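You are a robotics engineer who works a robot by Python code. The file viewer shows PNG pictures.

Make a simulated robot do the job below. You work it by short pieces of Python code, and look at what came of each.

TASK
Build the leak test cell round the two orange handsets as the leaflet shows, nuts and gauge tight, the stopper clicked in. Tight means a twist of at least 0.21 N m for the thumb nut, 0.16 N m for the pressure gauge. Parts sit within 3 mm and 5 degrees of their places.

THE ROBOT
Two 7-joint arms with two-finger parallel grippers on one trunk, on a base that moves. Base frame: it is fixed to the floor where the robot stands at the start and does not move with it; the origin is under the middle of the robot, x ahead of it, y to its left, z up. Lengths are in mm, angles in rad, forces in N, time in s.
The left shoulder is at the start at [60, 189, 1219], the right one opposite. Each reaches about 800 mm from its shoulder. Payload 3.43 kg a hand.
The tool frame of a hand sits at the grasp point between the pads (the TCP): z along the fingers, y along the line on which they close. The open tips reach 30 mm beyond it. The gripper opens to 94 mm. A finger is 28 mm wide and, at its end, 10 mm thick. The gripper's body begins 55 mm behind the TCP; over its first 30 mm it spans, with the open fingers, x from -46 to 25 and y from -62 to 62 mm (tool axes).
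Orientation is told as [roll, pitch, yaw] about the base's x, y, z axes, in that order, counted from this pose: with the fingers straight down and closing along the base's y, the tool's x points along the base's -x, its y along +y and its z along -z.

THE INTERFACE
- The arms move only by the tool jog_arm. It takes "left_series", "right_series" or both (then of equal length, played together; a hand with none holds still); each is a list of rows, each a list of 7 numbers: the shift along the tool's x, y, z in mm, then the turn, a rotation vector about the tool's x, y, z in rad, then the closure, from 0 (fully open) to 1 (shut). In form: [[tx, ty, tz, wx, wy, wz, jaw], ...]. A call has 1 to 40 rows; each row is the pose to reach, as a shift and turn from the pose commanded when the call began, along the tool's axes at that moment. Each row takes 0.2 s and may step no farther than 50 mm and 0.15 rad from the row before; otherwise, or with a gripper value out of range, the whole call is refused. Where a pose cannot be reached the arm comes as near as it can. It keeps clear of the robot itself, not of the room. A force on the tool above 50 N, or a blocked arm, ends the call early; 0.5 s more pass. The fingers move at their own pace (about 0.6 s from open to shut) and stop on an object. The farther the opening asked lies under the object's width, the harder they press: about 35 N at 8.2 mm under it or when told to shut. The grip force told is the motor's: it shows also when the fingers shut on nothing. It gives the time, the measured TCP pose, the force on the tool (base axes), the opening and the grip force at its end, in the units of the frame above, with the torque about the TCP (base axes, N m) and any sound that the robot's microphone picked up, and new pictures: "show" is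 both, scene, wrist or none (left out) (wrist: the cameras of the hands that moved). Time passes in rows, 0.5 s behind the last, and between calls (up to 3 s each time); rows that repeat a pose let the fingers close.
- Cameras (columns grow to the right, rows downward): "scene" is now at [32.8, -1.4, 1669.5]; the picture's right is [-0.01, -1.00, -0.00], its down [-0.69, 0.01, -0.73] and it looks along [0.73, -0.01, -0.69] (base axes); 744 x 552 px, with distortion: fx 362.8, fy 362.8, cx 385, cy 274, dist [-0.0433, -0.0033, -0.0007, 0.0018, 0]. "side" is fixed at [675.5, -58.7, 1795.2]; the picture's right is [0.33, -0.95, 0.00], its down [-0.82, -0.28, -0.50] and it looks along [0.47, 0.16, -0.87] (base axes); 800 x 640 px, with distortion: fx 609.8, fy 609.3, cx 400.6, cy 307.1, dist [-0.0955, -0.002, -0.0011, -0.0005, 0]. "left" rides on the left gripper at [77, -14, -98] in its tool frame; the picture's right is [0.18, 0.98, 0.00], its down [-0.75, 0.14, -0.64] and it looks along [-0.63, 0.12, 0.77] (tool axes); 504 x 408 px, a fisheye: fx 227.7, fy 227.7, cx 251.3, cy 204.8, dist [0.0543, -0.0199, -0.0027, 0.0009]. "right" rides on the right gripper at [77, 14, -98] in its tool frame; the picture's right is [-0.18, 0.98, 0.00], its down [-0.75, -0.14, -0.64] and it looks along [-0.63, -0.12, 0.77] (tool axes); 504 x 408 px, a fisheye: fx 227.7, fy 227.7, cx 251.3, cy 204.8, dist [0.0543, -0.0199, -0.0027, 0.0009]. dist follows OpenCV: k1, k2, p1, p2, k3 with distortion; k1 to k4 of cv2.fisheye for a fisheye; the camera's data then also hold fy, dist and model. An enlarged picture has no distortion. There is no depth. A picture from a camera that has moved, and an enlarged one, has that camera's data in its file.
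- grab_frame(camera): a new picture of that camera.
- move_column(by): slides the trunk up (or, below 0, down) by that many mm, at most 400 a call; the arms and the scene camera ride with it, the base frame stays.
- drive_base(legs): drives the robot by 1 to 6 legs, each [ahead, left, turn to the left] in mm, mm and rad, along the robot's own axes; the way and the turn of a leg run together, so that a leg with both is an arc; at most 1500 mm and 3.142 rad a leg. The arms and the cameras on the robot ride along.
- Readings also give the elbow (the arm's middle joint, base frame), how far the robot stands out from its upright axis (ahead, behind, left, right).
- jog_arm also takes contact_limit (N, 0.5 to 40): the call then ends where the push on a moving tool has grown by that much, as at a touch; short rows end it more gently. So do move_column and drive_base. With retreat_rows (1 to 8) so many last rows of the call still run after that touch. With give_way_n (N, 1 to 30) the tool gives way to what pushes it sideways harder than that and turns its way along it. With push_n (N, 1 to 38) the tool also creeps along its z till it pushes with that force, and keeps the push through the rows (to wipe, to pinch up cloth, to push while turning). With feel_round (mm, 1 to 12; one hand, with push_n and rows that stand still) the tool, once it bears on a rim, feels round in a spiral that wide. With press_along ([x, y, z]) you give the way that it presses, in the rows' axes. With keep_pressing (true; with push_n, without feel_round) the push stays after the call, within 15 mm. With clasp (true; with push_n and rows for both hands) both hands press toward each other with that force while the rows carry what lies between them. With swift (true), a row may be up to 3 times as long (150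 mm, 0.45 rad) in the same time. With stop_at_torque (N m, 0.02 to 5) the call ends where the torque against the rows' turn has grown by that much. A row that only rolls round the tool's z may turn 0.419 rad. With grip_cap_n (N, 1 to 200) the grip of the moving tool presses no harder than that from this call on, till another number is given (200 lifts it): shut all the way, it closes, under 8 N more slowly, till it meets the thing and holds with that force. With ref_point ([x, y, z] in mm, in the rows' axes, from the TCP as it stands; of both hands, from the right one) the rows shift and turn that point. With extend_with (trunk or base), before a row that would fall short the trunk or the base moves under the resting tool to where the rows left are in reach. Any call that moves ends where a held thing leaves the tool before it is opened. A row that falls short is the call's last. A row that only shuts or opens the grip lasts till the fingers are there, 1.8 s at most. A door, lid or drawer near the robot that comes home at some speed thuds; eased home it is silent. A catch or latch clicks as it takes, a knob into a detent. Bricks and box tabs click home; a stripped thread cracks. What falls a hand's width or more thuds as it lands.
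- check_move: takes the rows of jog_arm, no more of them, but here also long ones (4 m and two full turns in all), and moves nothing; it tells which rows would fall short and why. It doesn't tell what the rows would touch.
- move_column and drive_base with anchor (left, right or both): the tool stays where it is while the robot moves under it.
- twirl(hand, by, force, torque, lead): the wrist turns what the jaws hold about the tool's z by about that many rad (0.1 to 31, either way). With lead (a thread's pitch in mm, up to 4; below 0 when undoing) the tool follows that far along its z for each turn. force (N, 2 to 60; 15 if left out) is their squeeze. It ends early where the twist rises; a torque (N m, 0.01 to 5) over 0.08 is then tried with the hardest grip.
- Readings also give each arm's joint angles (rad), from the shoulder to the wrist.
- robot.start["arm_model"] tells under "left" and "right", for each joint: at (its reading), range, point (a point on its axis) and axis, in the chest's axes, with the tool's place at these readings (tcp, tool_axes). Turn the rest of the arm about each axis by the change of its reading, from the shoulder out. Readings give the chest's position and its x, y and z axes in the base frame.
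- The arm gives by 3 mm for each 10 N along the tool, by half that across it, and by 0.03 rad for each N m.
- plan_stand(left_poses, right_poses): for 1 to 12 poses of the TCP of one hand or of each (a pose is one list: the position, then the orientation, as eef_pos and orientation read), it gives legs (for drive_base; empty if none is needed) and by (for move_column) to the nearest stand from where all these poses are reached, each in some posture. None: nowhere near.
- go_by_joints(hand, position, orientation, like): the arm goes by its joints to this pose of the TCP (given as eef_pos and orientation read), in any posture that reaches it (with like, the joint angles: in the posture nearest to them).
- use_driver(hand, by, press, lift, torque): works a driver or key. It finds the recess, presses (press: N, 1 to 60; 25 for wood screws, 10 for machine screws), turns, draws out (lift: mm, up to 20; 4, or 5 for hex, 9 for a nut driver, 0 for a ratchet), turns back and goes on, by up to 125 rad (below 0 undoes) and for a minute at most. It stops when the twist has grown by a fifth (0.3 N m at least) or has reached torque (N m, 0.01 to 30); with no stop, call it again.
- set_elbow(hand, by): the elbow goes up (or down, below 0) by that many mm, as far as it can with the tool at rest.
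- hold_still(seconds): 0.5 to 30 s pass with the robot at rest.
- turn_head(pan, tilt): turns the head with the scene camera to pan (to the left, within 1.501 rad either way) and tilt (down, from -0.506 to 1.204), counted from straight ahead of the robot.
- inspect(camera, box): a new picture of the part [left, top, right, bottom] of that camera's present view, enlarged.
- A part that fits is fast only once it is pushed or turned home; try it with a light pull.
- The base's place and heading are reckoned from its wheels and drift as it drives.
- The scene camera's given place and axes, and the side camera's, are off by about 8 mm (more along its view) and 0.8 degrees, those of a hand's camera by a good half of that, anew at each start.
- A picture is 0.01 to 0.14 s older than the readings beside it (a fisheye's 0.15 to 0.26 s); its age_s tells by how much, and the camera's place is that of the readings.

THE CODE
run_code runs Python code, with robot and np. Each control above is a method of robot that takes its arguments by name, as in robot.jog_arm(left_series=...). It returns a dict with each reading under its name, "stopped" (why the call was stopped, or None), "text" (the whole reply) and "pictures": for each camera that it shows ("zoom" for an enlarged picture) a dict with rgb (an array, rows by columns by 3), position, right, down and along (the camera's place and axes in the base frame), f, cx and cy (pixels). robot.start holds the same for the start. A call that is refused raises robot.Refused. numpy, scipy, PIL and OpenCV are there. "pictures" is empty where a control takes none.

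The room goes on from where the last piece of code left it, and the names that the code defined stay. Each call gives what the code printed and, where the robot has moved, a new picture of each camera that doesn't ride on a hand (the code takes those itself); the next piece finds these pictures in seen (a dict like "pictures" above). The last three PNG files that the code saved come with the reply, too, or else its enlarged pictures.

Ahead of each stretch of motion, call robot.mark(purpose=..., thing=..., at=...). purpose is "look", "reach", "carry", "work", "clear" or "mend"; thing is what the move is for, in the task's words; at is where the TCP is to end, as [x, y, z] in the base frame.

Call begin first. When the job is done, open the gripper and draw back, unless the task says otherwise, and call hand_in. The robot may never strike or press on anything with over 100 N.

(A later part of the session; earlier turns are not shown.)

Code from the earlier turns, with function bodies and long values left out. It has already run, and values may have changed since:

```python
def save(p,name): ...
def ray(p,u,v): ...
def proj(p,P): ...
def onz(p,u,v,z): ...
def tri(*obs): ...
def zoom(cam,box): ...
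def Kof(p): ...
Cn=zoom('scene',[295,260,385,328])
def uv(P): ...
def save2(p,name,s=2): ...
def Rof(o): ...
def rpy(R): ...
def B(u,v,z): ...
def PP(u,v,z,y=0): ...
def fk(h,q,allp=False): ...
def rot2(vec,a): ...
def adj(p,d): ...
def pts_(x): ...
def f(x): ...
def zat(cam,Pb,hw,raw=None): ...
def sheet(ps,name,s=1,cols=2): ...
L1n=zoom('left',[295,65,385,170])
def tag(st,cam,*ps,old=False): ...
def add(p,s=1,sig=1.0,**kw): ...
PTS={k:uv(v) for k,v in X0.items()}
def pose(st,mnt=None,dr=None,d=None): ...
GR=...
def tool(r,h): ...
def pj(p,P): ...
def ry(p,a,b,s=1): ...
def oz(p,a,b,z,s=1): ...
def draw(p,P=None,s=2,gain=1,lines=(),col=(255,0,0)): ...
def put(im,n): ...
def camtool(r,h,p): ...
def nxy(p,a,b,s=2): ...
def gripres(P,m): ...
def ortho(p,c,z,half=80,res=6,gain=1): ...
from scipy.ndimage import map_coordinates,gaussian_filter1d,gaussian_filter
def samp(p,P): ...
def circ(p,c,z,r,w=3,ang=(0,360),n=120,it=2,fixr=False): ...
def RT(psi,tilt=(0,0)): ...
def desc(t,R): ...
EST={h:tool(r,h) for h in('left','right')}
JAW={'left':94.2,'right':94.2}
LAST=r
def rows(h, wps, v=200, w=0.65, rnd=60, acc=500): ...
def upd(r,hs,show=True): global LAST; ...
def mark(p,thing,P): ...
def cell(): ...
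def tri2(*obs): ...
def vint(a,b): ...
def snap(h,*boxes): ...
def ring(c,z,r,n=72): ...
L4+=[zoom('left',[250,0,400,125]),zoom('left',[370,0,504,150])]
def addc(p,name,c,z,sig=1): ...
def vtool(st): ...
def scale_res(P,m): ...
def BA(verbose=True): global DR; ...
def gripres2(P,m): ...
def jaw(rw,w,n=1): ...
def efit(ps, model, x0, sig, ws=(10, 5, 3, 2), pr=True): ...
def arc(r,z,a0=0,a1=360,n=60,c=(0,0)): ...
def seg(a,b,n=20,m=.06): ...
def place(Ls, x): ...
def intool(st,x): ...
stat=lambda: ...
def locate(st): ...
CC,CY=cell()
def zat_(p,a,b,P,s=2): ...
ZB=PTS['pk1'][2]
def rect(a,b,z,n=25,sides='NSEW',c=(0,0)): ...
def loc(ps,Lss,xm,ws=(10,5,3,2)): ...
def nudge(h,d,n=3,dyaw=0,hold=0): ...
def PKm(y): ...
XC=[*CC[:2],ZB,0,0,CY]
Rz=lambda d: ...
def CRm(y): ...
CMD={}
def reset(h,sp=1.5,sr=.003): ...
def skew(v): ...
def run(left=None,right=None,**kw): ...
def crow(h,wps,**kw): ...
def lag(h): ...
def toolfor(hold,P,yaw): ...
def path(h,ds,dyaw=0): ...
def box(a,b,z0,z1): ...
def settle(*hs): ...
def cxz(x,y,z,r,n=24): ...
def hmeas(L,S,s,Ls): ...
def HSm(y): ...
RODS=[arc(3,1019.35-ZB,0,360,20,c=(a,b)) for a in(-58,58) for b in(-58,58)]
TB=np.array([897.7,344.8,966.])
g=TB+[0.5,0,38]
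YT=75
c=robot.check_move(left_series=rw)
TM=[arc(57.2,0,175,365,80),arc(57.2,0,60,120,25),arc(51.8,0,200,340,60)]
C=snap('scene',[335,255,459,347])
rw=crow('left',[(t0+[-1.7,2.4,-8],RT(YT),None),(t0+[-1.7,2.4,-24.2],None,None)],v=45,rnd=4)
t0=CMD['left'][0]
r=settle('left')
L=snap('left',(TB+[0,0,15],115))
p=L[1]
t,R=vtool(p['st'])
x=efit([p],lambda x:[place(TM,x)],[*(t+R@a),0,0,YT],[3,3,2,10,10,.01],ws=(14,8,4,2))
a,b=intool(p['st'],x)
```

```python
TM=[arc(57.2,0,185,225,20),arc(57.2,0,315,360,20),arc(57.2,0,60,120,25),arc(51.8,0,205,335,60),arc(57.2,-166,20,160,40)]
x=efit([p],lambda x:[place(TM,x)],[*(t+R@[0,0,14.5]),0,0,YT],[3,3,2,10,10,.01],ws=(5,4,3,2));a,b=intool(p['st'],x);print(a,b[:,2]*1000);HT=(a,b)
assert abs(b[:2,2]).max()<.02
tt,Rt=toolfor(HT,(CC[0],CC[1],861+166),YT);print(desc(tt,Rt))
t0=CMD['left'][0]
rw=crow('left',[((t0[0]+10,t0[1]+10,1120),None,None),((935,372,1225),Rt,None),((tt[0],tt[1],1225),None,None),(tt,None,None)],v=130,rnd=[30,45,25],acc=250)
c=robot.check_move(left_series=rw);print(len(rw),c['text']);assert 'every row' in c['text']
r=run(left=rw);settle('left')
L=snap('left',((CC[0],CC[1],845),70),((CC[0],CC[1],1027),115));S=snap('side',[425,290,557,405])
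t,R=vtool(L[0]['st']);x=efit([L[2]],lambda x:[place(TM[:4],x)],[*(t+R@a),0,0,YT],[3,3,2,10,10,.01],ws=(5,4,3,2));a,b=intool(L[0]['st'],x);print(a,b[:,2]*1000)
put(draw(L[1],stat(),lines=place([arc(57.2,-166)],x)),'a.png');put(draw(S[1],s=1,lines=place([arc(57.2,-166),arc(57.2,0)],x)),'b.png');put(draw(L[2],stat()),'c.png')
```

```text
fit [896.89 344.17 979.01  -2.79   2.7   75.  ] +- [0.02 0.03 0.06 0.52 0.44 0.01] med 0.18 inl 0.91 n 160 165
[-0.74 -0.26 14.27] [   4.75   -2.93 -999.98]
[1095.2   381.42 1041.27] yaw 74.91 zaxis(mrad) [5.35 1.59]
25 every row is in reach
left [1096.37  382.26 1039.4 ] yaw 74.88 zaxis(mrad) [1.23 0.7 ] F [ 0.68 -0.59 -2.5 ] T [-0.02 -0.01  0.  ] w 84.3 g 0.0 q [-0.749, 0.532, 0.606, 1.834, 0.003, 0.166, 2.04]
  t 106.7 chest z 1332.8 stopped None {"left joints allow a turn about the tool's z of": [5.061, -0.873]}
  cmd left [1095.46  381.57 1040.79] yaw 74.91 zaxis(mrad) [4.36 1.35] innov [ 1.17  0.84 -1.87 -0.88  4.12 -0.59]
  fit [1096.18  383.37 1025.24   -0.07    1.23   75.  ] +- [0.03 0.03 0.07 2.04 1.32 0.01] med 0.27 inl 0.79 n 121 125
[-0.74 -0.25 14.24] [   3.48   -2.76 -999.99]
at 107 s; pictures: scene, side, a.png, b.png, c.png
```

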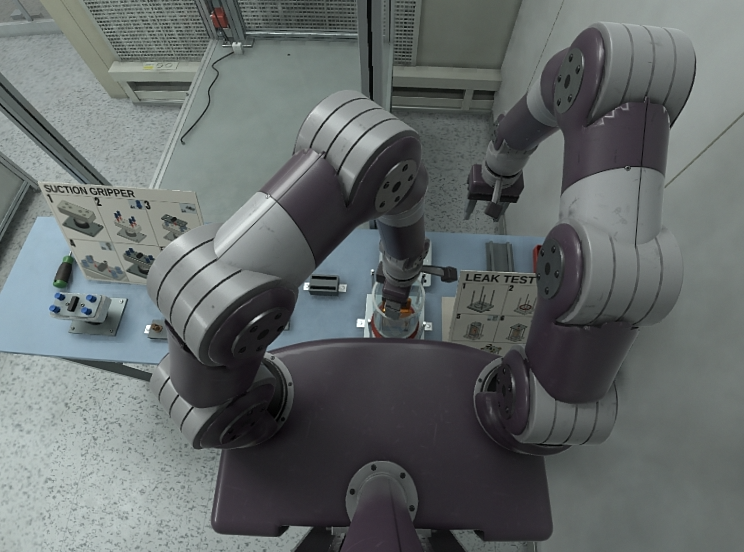

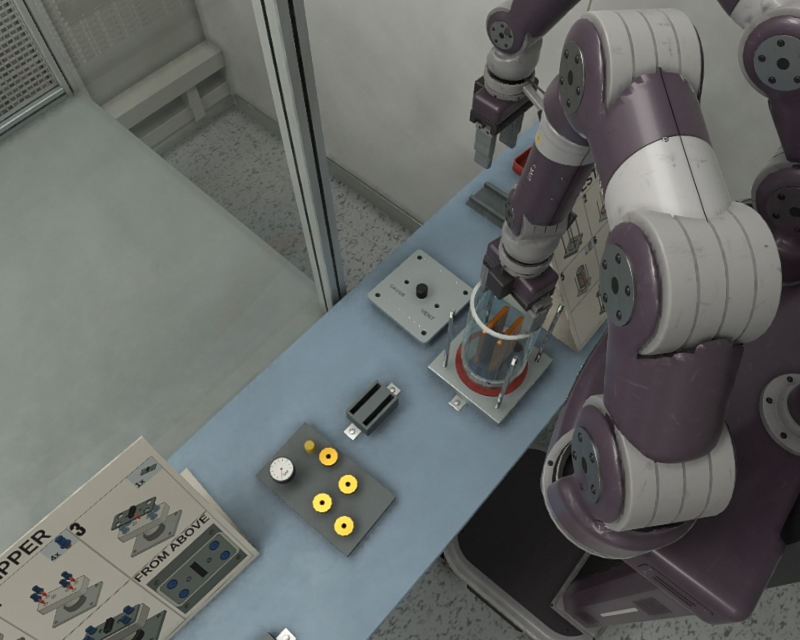

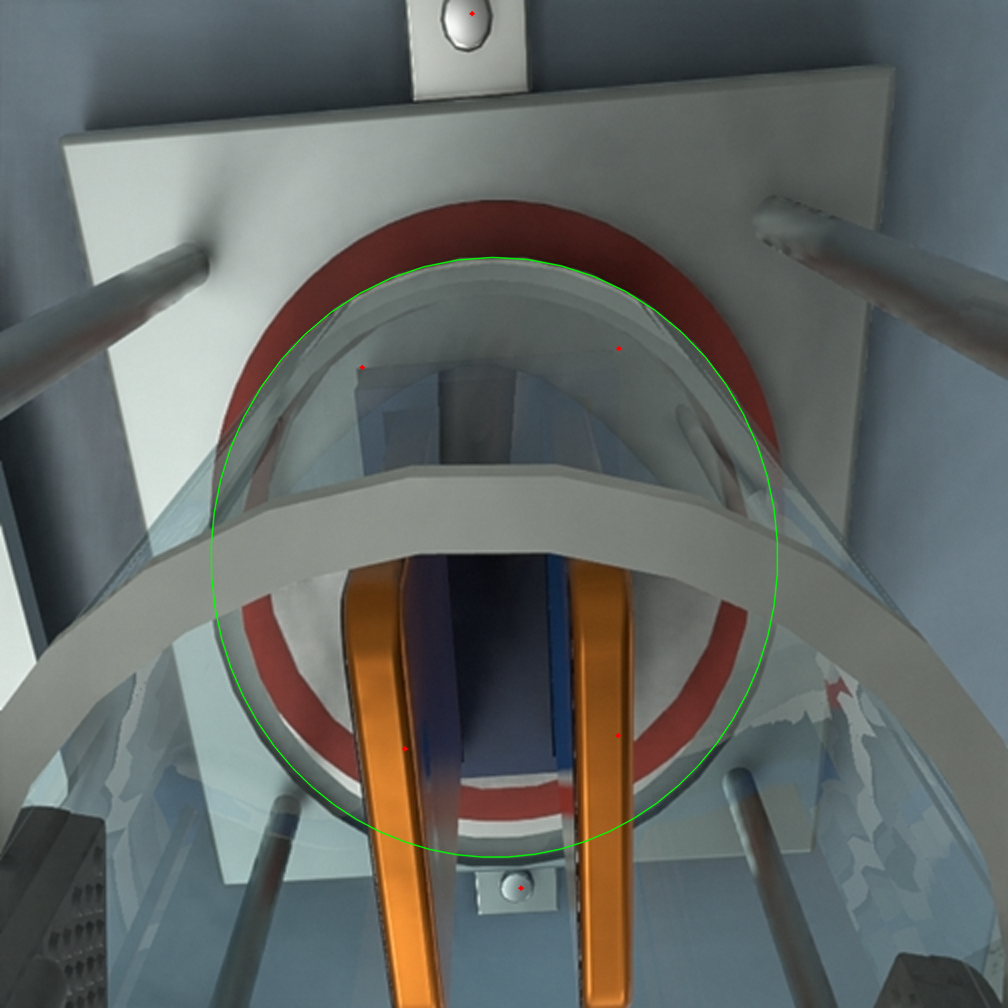

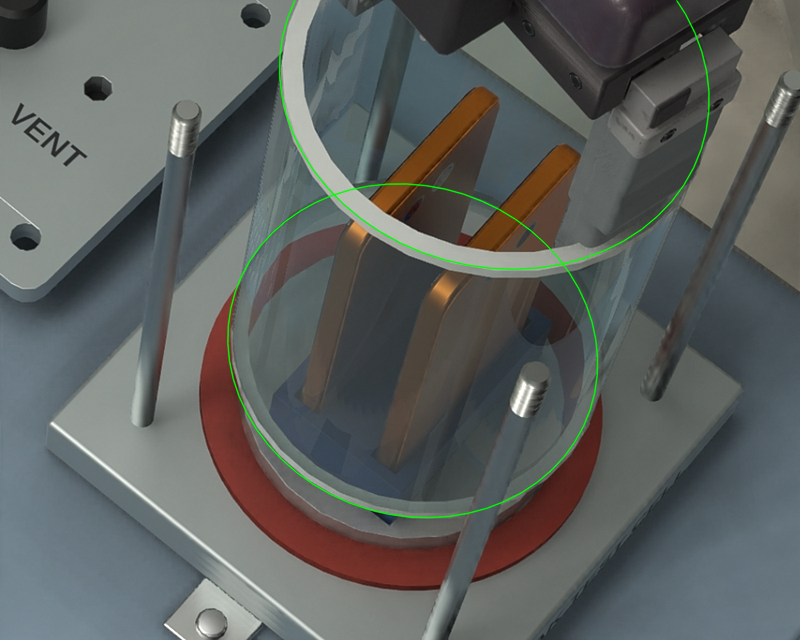

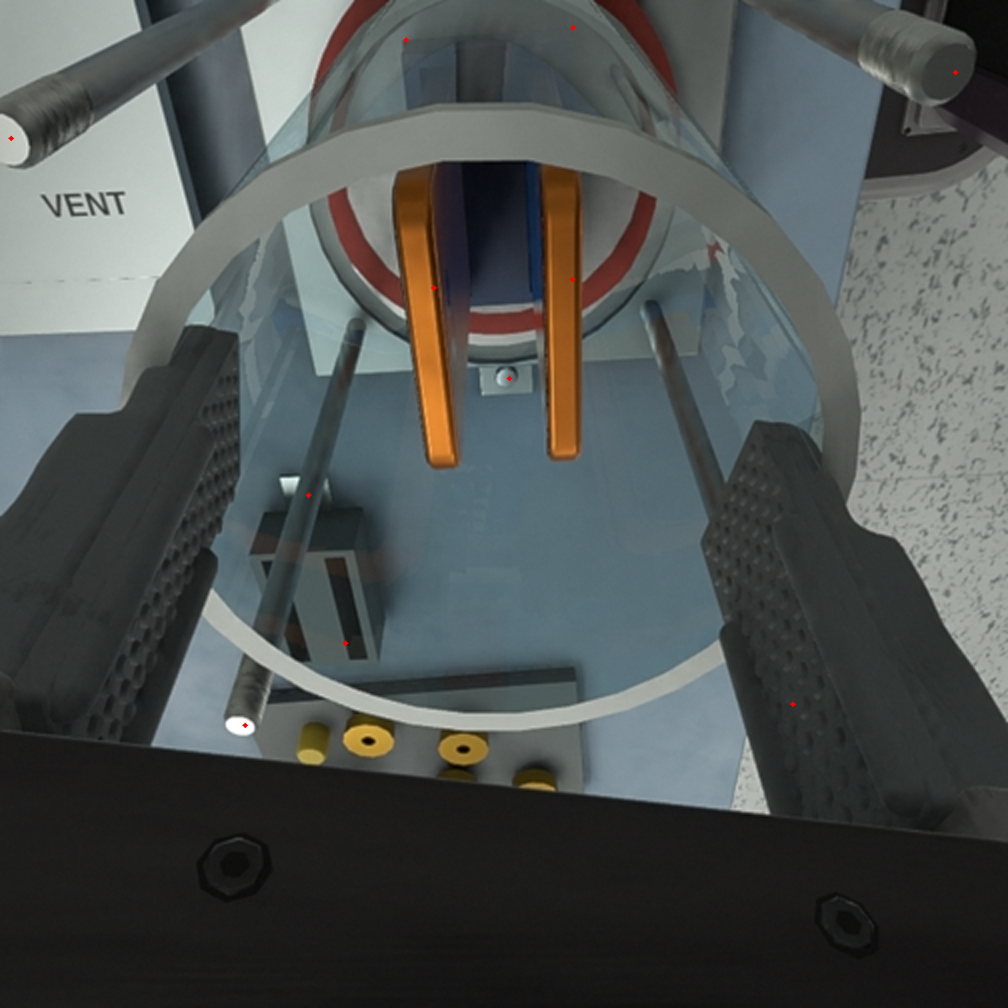

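```python
add(L[2],2,sig=1.5,rodB_t=(948,70),rodD_t=(239,724),n1=(368,741),n2=(464,749));add(L[1],2,sig=1.5,bscr2=(467,22),bscr=(516.5,886),pk1=(357,372));locate(L[0]['st']);lag('left')
def TBm(y): 
    return [place(Ls,y[:6]) for Ls in(TM[:4],[arc(57.2,-y[6],20,160,50),arc(57.2,-y[6],235,305,40)],[arc(57.2,-y[6],60,170,50),arc(51.8,0,50,170,50)])]
def tmeas(L,S):
    t,R=EST['left'];y=efit([L[2],L[1],S[1]],TBm,[*(t+R@HT[0]),0,3,YT,166],[2,2,1.5,6,6,.01,1],ws=(5,4,3,2));bt=place([np.array([[0,0,-y[6]]])],y)[0][0];print('bottom-boss',bt-[*CC[:2],ZB])
    put(draw(L[1],stat(),lines=TBm(y)[1]),'a.png');put(draw(S[1],s=1,lines=TBm(y)[2]),'b.png');return bt-[*CC[:2],ZB]
e=tmeas(L,S)
```

```text
L52 d [-0.36 -0.53  0.91 -1.47 -3.27  0.61] res [-1.1  0.7  1.4 -0.2  0.1  0.6 -0.5  0.8 -0.1 -1.7  0.2  2.1  0.4 -1. ]
[1096.73  382.19 1040.12] yaw 74.98 zaxis(mrad) [6.12 0.22]
  actual-cmd tang 0.52 rad 1.31 z -0.67
  fit [1096.17  382.54 1025.84   -1.33   -0.99   75.    166.09] +- [0.02 0.02 0.04 0.3  0.17 0.01 0.08] med 0.3 inl 0.83 n 302 315
bottom-boss [ 1.7   0.43 27.86]
at 107 s; pictures: a.png, b.png
```

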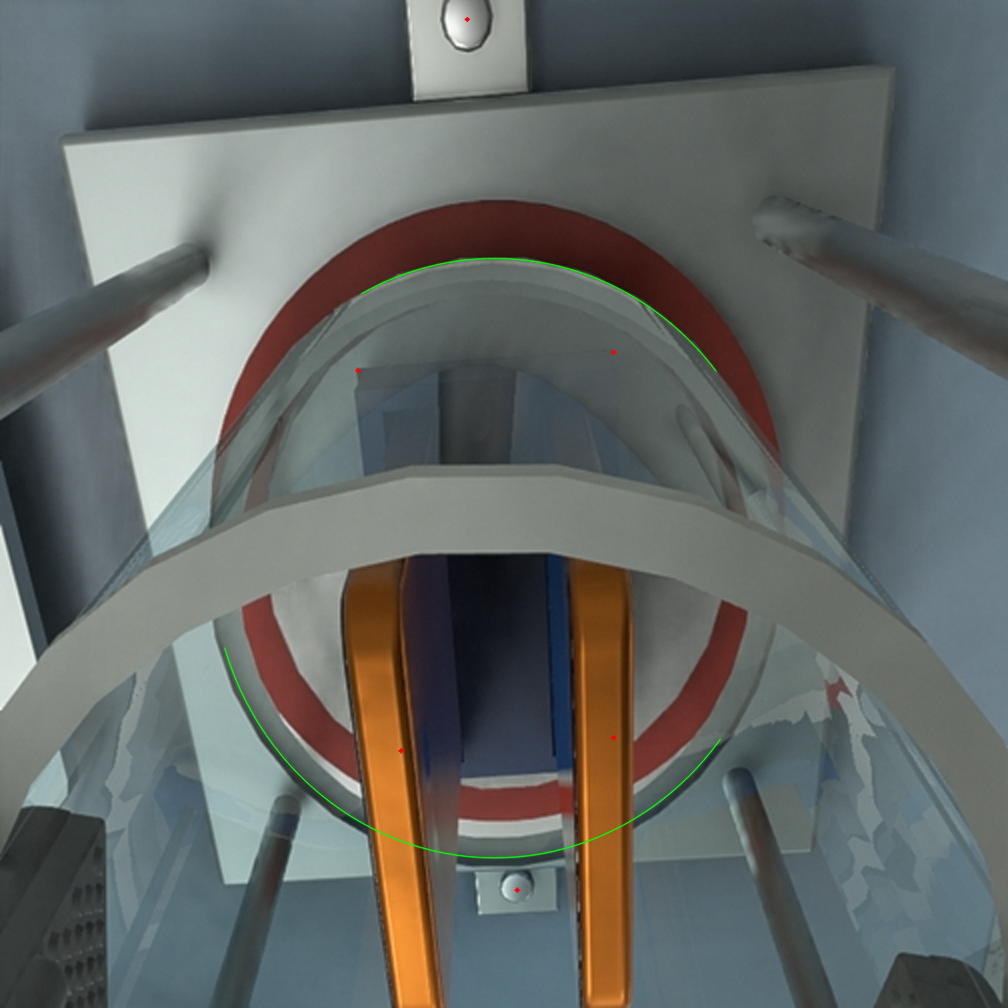

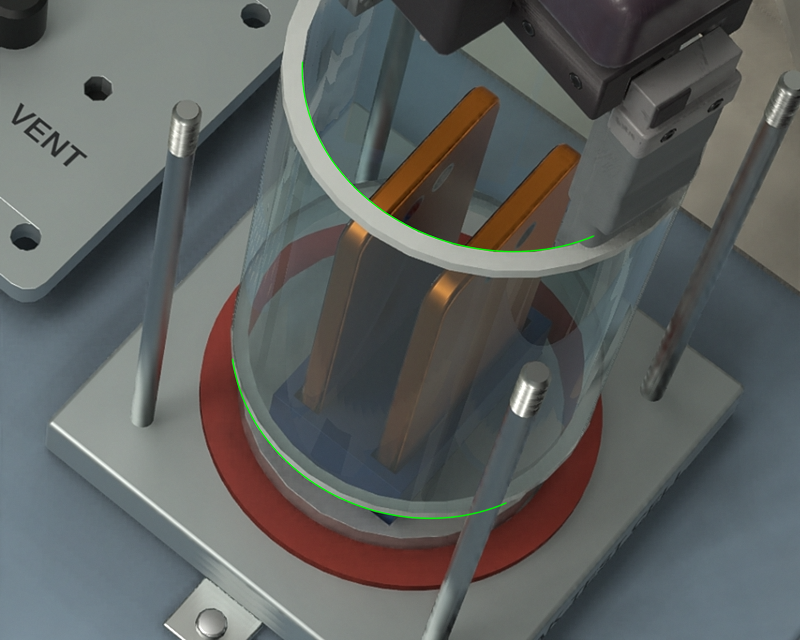

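```python
t0=CMD['left'][0];r=run(left=crow('left',[(t0+[-1.5,-.3,-8],None,None),(t0+[-1.5,-.3,-25],None,None)],v=35,rnd=4));settle('left')
L=snap('left',((CC[0],CC[1],835),72),((CC[0],CC[1],1000),115),(PTS['rodB_t'],42),(PTS['rodA_t'],42));S=snap('side',[425,290,557,405])
GA=[arc(64.1,823-ZB,-75,45,60,c=(.98,.2))]
loc([L[1],L[3],L[4]],[GA,[RODS[2]],[RODS[3]]],XC,ws=(14,8,4,2));lag('left')
e=tmeas(L,S);put(np.hstack([draw(q,s=1,lines=place(RODS[2:],XC)) for q in L[3:]]),'c.png')
```

```text
left [1094.19  381.25 1014.9 ] yaw 74.88 zaxis(mrad) [1.23 0.7 ] F [-0.51  0.44 -2.7 ] T [-0.02 -0.01  0.02] w 84.3 g 0.0 q [-0.747, 0.6, 0.63, 1.792, 0.003, 0.115, 2.037]
  t 110.7 chest z 1332.8 stopped None {"left joints allow a turn about the tool's z of": [5.061, -0.873]}
  cmd left [1094.01  381.26 1015.59] yaw 74.91 zaxis(mrad) [3.82 1.24] innov [ 0.24 -0.02 -0.89 -0.64  3.13 -0.53]
  fit [1093.57  381.43  831.39   -0.86    2.52   -0.93] +- [0.03 0.04 0.03 0.27 0.16 0.01] med 0.18 inl 0.97 n 99 100
  L54 [1094.78  380.82 1014.6 ] yaw 74.89 zaxis(mrad) [5.23 2.34]
  actual-cmd tang 0.87 rad 0.19 z -0.99
  fit [1094.35  381.35 1000.59   -0.22   -0.07   75.    165.81] +- [0.02 0.02 0.04 0.27 0.17 0.01 0.08] med 0.31 inl 0.87 n 305 315
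bottom-boss [-0.27 -0.58  2.89]
at 112 s; pictures: scene, side, a.png, b.png, c.png
```

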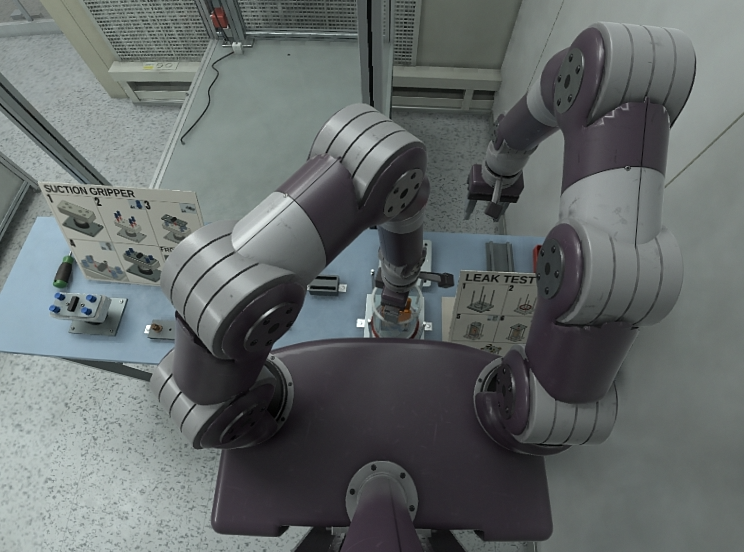

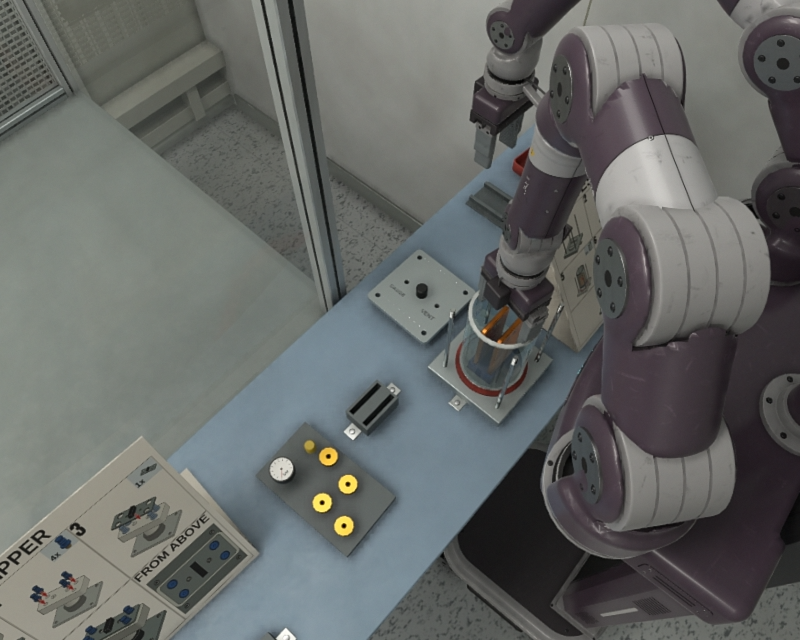

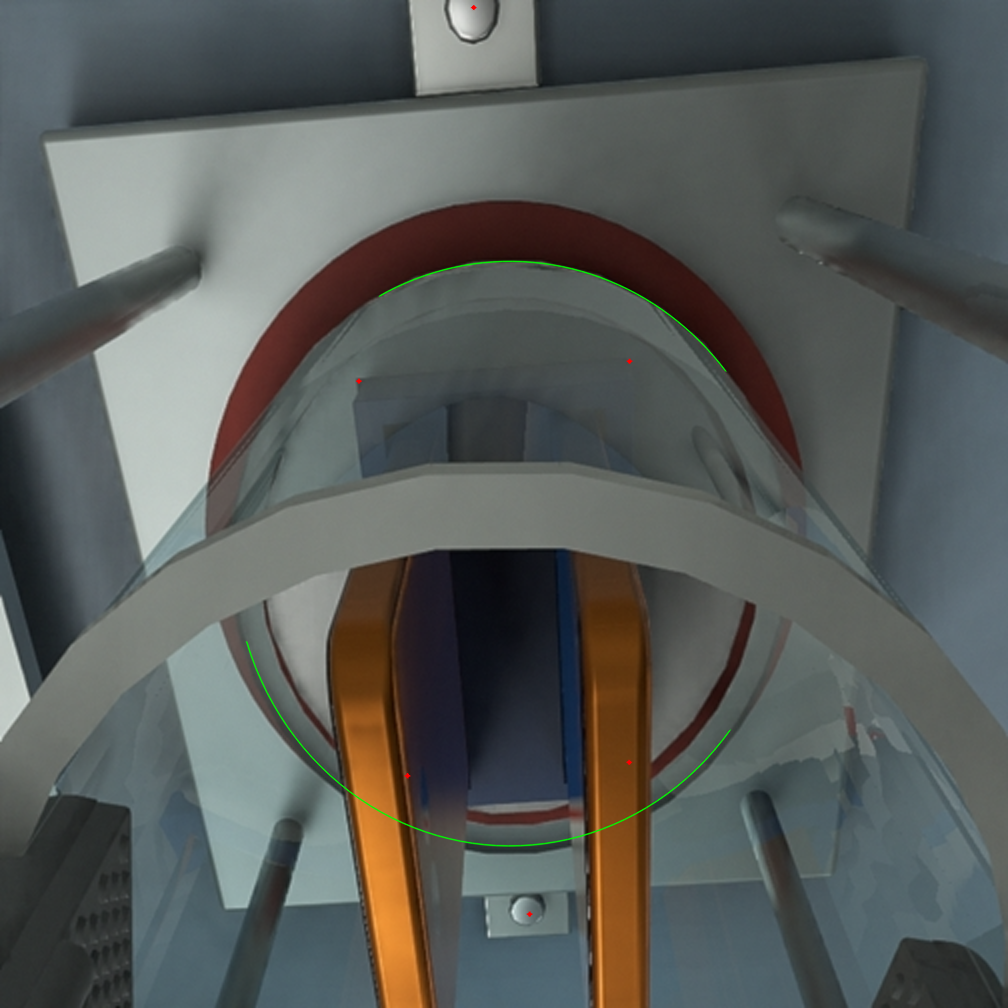

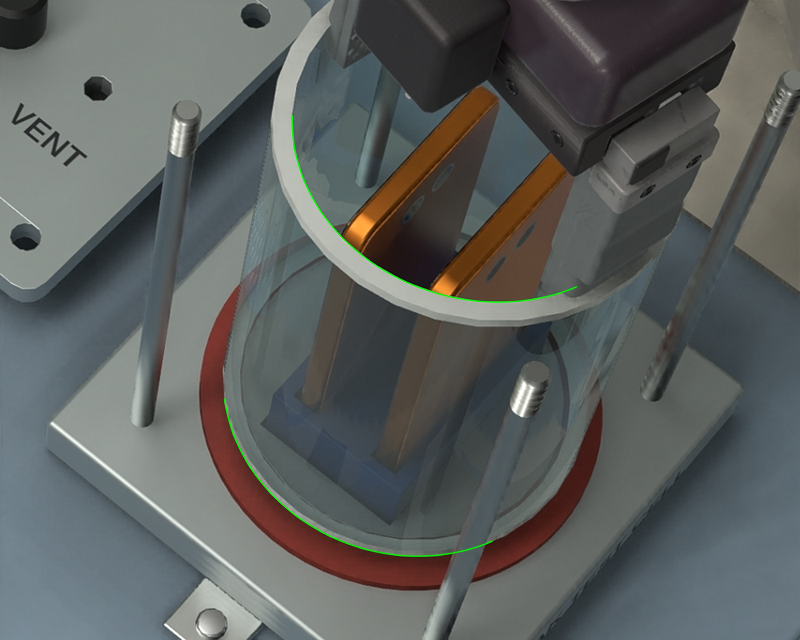

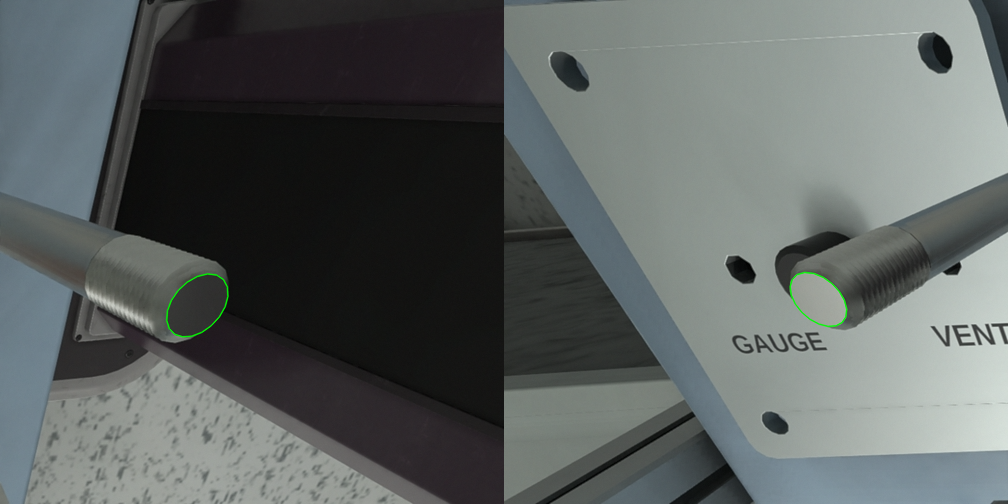

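```python
r=run(left=path('left',[(.2,.4,-z) for z in(1,2.5,4,6,8,10,11.5,13,14.5,16,17)]),contact_limit=8);settle('left')
L=snap('left',((CC[0],CC[1],835),72),((CC[0],CC[1],990),115),(PTS['rodB_t'],42),(PTS['rodA_t'],42));S=snap('side',[425,290,557,405])
loc([L[1],L[3],L[4]],[GA,[RODS[2]],[RODS[3]]],XC,ws=(14,8,4,2));lag('left')
e=tmeas(L,S);print(LAST['left_mean force'])
```

```text
left [1095.68  382.62 1003.5 ] yaw 74.88 zaxis(mrad) [1.75 2.64] F [-0.25  0.33 -0.8 ] T [ 0.08 -0.02 -0.07] w 84.3 g 0.1 q [-0.747, 0.634, 0.639, 1.766, 0.005, 0.096, 2.037]
  t 116.3 chest z 1332.8 stopped stopped in row 11 (left hand): the force on the tool changed by as much as was asked; the commanded pose now lies on the row's line, as far along as the tool got {"left joints allow a turn about the tool's z of": [5.061, -3.84], 'stopped in row 11 (left hand)': "the force on the tool changed by as much as was asked; the commanded pose now lies on the row's line, as far along as the tool got"}
  fit [1092.4   381.78  831.63   -2.27    3.01   -0.93] +- [0.03 0.04 0.02 0.26 0.16 0.01] med 0.17 inl 0.96 n 100 100
  L56 [1095.34  381.05 1003.32] yaw 74.86 zaxis(mrad) [6.26 4.11]
  actual-cmd tang 0.81 rad -1.39 z -0.18
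  fit [1094.91  381.56  989.27    2.16   -0.39   75.    165.54] +- [0.02 0.02 0.04 0.33 0.19 0.01 0.1 ] med 0.38 inl 0.77 n 306 315
bottom-boss [ 0.34  0.03 -8.16]
[0.36, -0.76, -0.7]
at 117 s; pictures: scene, side, a.png, b.png
```

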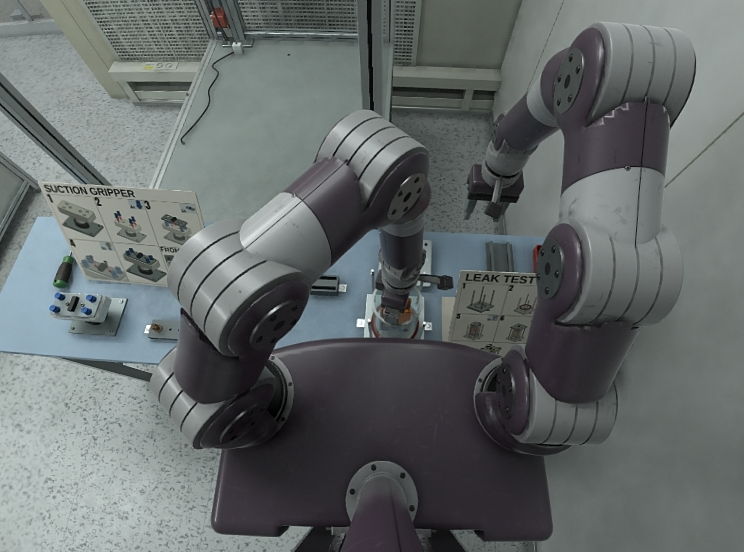

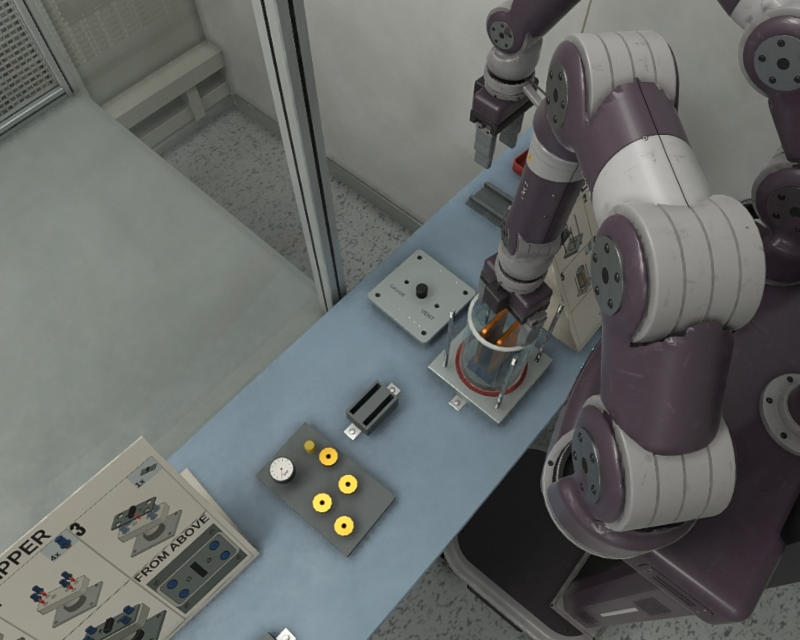

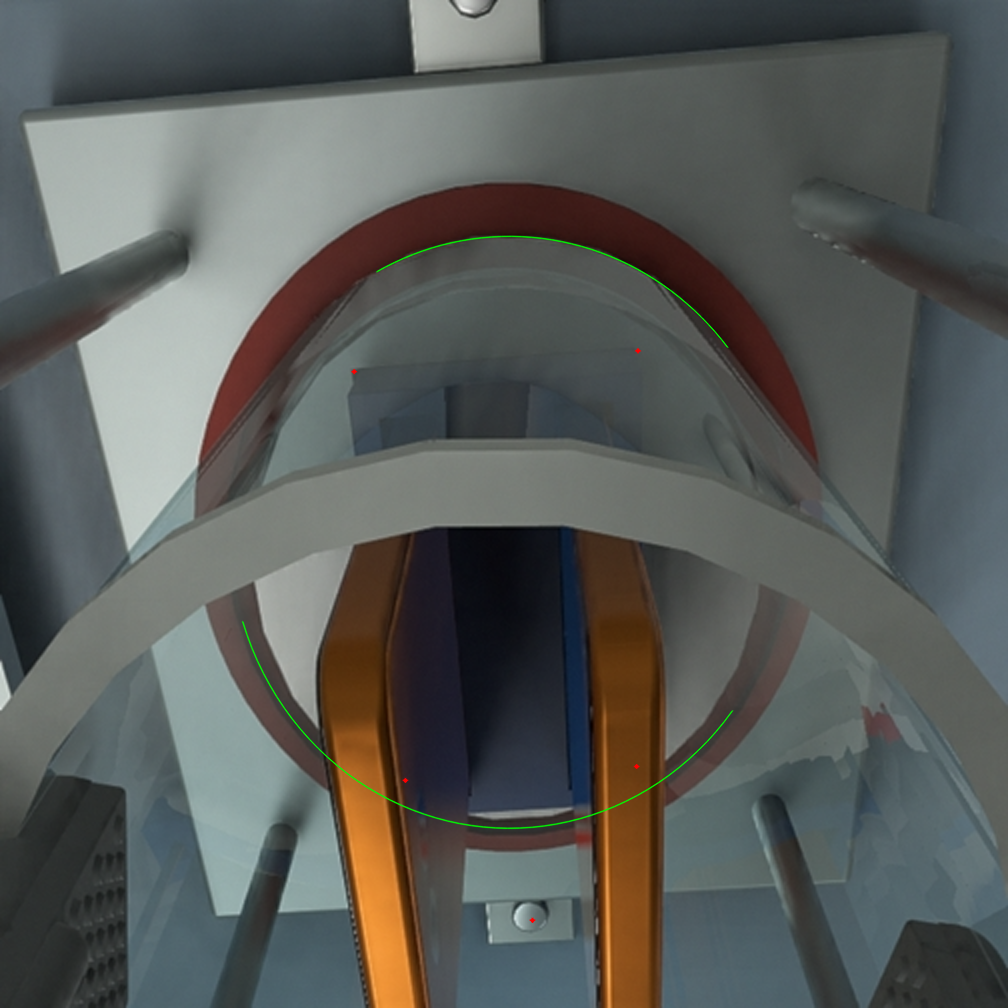

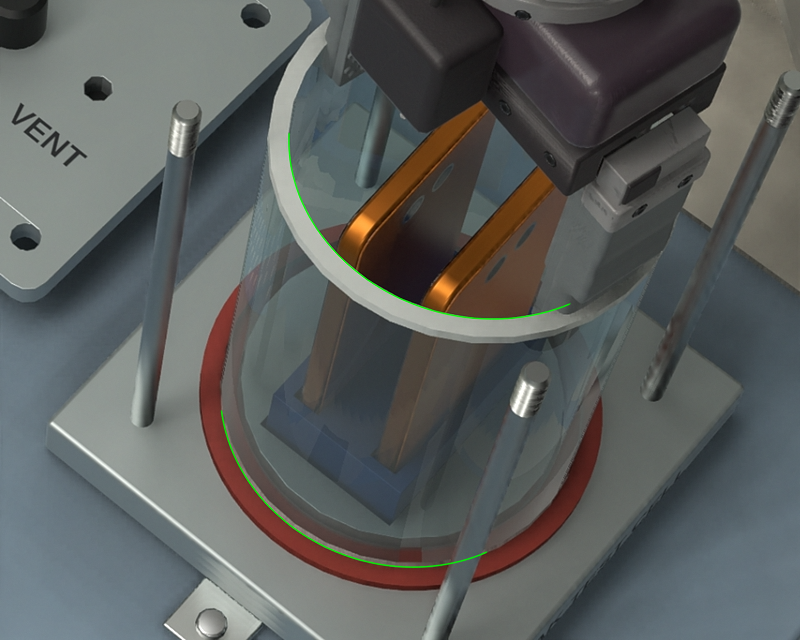

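```python
S=snap('side',[250,415,405,560],[360,245,485,345])
def gon(ap,z,n=12,ks=None,m=6):
    R_=ap/np.cos(np.pi/n);a=(np.arange(n+1)-.5)*2*np.pi/n;Vx=np.stack([R_*np.cos(a),R_*np.sin(a),np.full(n+1,z)],1)
    return [seg(Vx[k],Vx[k+1],m,.15) for k in(range(n) if ks is None else ks)]
NUT={}
for k in('n1','n2','n3','n4'):
    c=PTS[k];a=np.radians(np.arange(0,360,1.5));rr=np.arange(13,17.5,.05)
    P=np.stack([c[0]+np.outer(np.cos(a),rr),c[1]+np.outer(np.sin(a),rr),np.full((len(a),len(rr)),c[2])],-1)
    rad=rr[np.linalg.norm(gaussian_filter1d(samp(S[1],P),3,axis=1,order=1),axis=2).argmax(1)];ph=np.degrees(np.angle(-(rad*np.exp(12j*a)).sum()))/12
    NUT[k]=efit([S[1],L1n],lambda y:[place(gon(y[6],0)+[arc(y[7],0,n=20)],y[:6])]*2,[*c,0,0,ph,15,4],[1,1,1,.1,.1,3,1,1],ws=(3,2))
print(PTS['gauge'],PTS['stop'],PTS['tr1'],PTS['knob'],[PTS[k] for k in GR[1]])
lc=np.mean([PTS['lid%d'%i] for i in(1,2,3,4)],0);e=PTS['lid1']-PTS['lid4']+PTS['lid2']-PTS['lid3'];ly=np.degrees(np.arctan2(e[1],e[0]));print(lc,ly)
Ls=[]
for k in NUT: Ls+=place(gon(15,0)+gon(15,-11),NUT[k][:6])
put(draw(Cn,lines=Ls),'a.png');put(draw(S[2],[PTS[k] for k in GR[1]+['knob']],s=1),'b.png');put(draw(L4[5],s=4,gain=1.5,lines=Ls[:24])[1400:1900,300:1100],'c.png')
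```

```text
fit [784.62 480.24 827.45   0.     0.    14.47  14.6    4.17] +- [0.02 0.04 0.1  0.1  0.1  0.61 0.02 0.04] med 0.12 inl 1.0 n 184 184
  fit [772.45 425.3  827.48   0.     0.    10.41  14.61   4.18] +- [0.02 0.03 0.09 0.1  0.1  0.58 0.02 0.04] med 0.11 inl 1.0 n 184 184
  fit [724.28 435.64 827.45   0.     0.    -8.25  14.6    4.18] +- [0.02 0.03 0.09 0.1  0.1  0.57 0.02 0.04] med 0.11 inl 1.0 n 184 184
  fit [720.92 385.4  827.47   0.     0.    -9.59  14.6    4.19] +- [0.02 0.03 0.08 0.1  0.1  0.54 0.02 0.03] med 0.1 inl 1.0 n 184 184
[717.51 513.38 856.94] [777.37 515.44 831.33] [803.71 555.91 812.02] [1121.01  563.85  849.03] [array([1181.26,  619.67,  826.08]), array([1176.34,  503.8 ,  826.05]), array([1060.51,  508.56,  826.1 ]), array([1065.39,  624.45,  826.12]), array([1122.54,  601.96,  826.08]), array([1119.39,  526.12,  826.1 ])]
[1120.87  564.12  826.09] -2.3570165441377227
at 119 s; pictures: a.png, b.png, c.png
```

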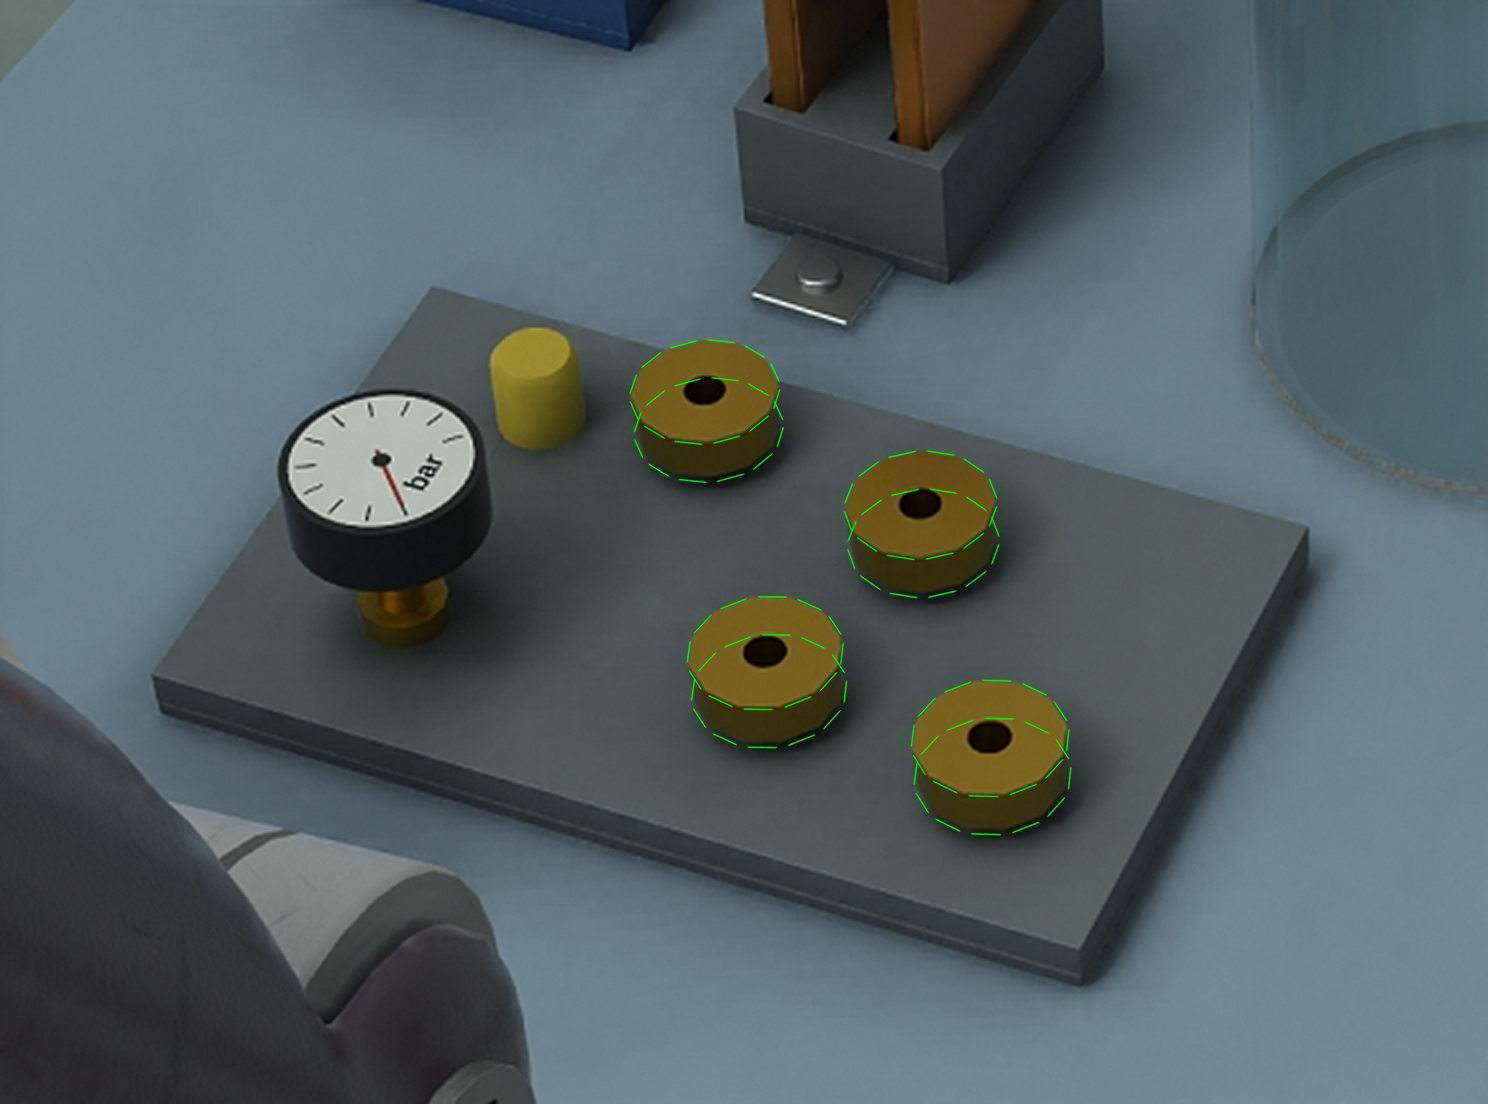

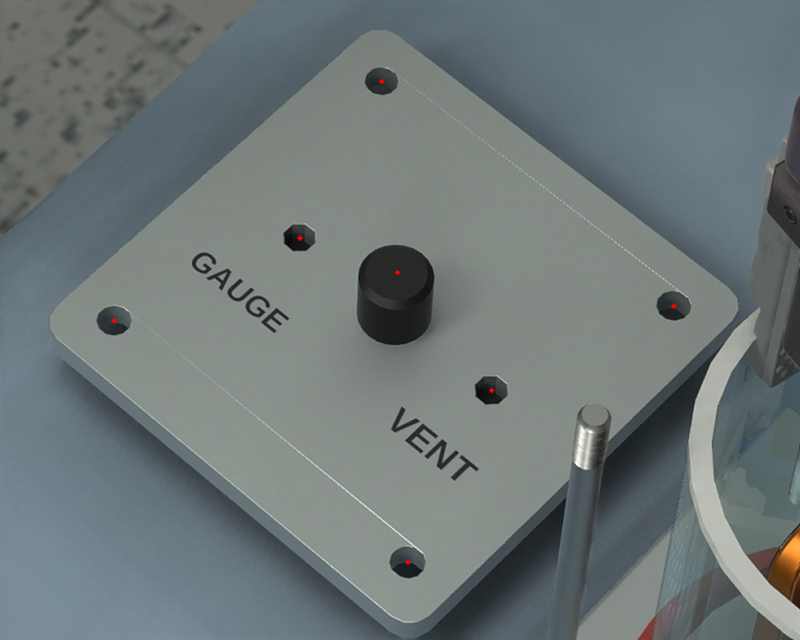

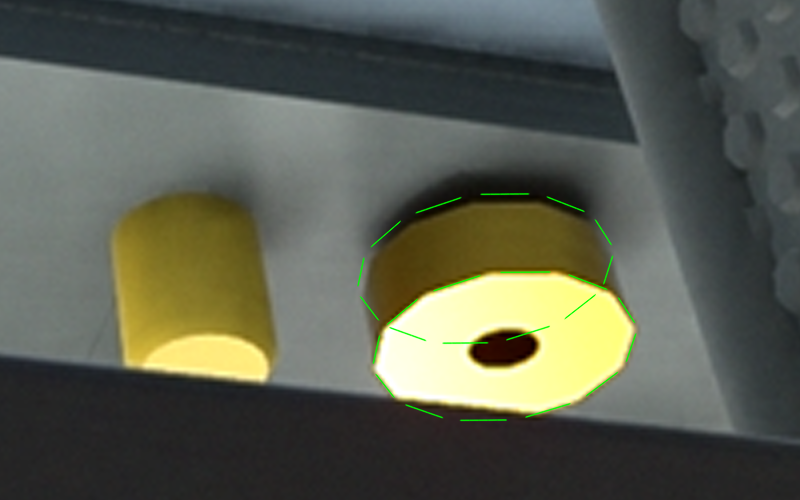

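```python
t0=CMD['left'][0]
mark('clear','clear tube',(t0[0],t0[1],1090))
run(left=[[0,0,0,0,0,0,1-72/94.2]])
t0=CMD['left'][0];n=NUT['n4']
rl=crow('left',[((t0[0],t0[1],1095),None,None),((900,420,1075),RT(55),58),((n[0],n[1],985),RT(n[5]+30),45),((n[0],n[1],872),None,None)],v=190,rnd=[30,80,60])
rr=crow('right',[((lc[0],lc[1],1090),RT(ly-90),44),((lc[0],lc[1],888),None,None)],v=150,rnd=45)
rr=[[0,0,0,0,0,0,1-JAW['right']/94.2]]*3+rr
m=max(len(rl),len(rr));c=robot.check_move(left_series=rl+[rl[-1]]*(m-len(rl)),right_series=rr+[rr[-1]]*(m-len(rr)));print(len(rl),len(rr),c['text']);assert 'every row' in c['text']
mark('reach','lid',(lc[0],lc[1],859))
r=run(left=rl,right=rr);settle('left','right')
Rr=snap('right',(lc+[-15,0,0],125));p=Rr[1]
put(draw(p,[PTS[k] for k in GR[1]+['knob']]),'a.png');put(draw(Rr[0],[PTS[k] for k in GR[1]+['knob']]),'b.png')
```

```text
left [1095.21  381.67 1003.2 ] yaw 74.88 zaxis(mrad) [1.23 0.7 ] F [-0.03 -0.13  0.24] T [-0.01 -0.01  0.  ] w 71.8 g 0.0 q [-0.747, 0.634, 0.641, 1.768, 0.007, 0.094, 2.033]
  t 120.7 chest z 1332.8 stopped None {"left joints allow a turn about the tool's z of": [5.061, -3.84]}
  cmd left [1095.44  382.15 1003.29] yaw 74.88 zaxis(mrad) [1.49 1.67] innov [-0.47 -0.95 -0.3  -1.93  0.52 -0.  ]
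18 23 every row is in reach
left [720.64 382.6  871.8 ] yaw 20.68 zaxis(mrad) [-0.71  1.87] F [ 0.14 -1.13 -1.3 ] T [-0.02  0.01  0.  ] w 45.2 g 0.0 q [0.578, 0.796, 1.169, 1.164, 0.056, 0.009, -0.284]
right [1120.99  562.72  890.1 ] yaw -92.14 zaxis(mrad) [1.11 2.96] F [-0.44 -0.51  0.1 ] T [-0.01 -0.   -0.02] w 45.2 g 0.1 q [-0.309, 1.3, 0.253, 1.255, -0.003, 0.33, 1.932]
  t 126.6 chest z 1329.3 stopped None {"left joints allow a turn about the tool's z of": [5.585, -6.109], "right joints allow a turn about the tool's z of": [1.047, -4.887]}
  cmd left [720.81 383.94 871.94] yaw 20.54 zaxis(mrad) [-0.11  0.39] innov [-0.28 -2.8  -0.2   1.87  0.7   4.76]
  cmd right [1120.93  563.4   889.46] yaw -92.24 zaxis(mrad) [0.16 1.21] innov [ 0.11 -1.41  2.1   2.96 -1.12  3.84]
at 127 s; pictures: scene, side, a.png, b.png
```

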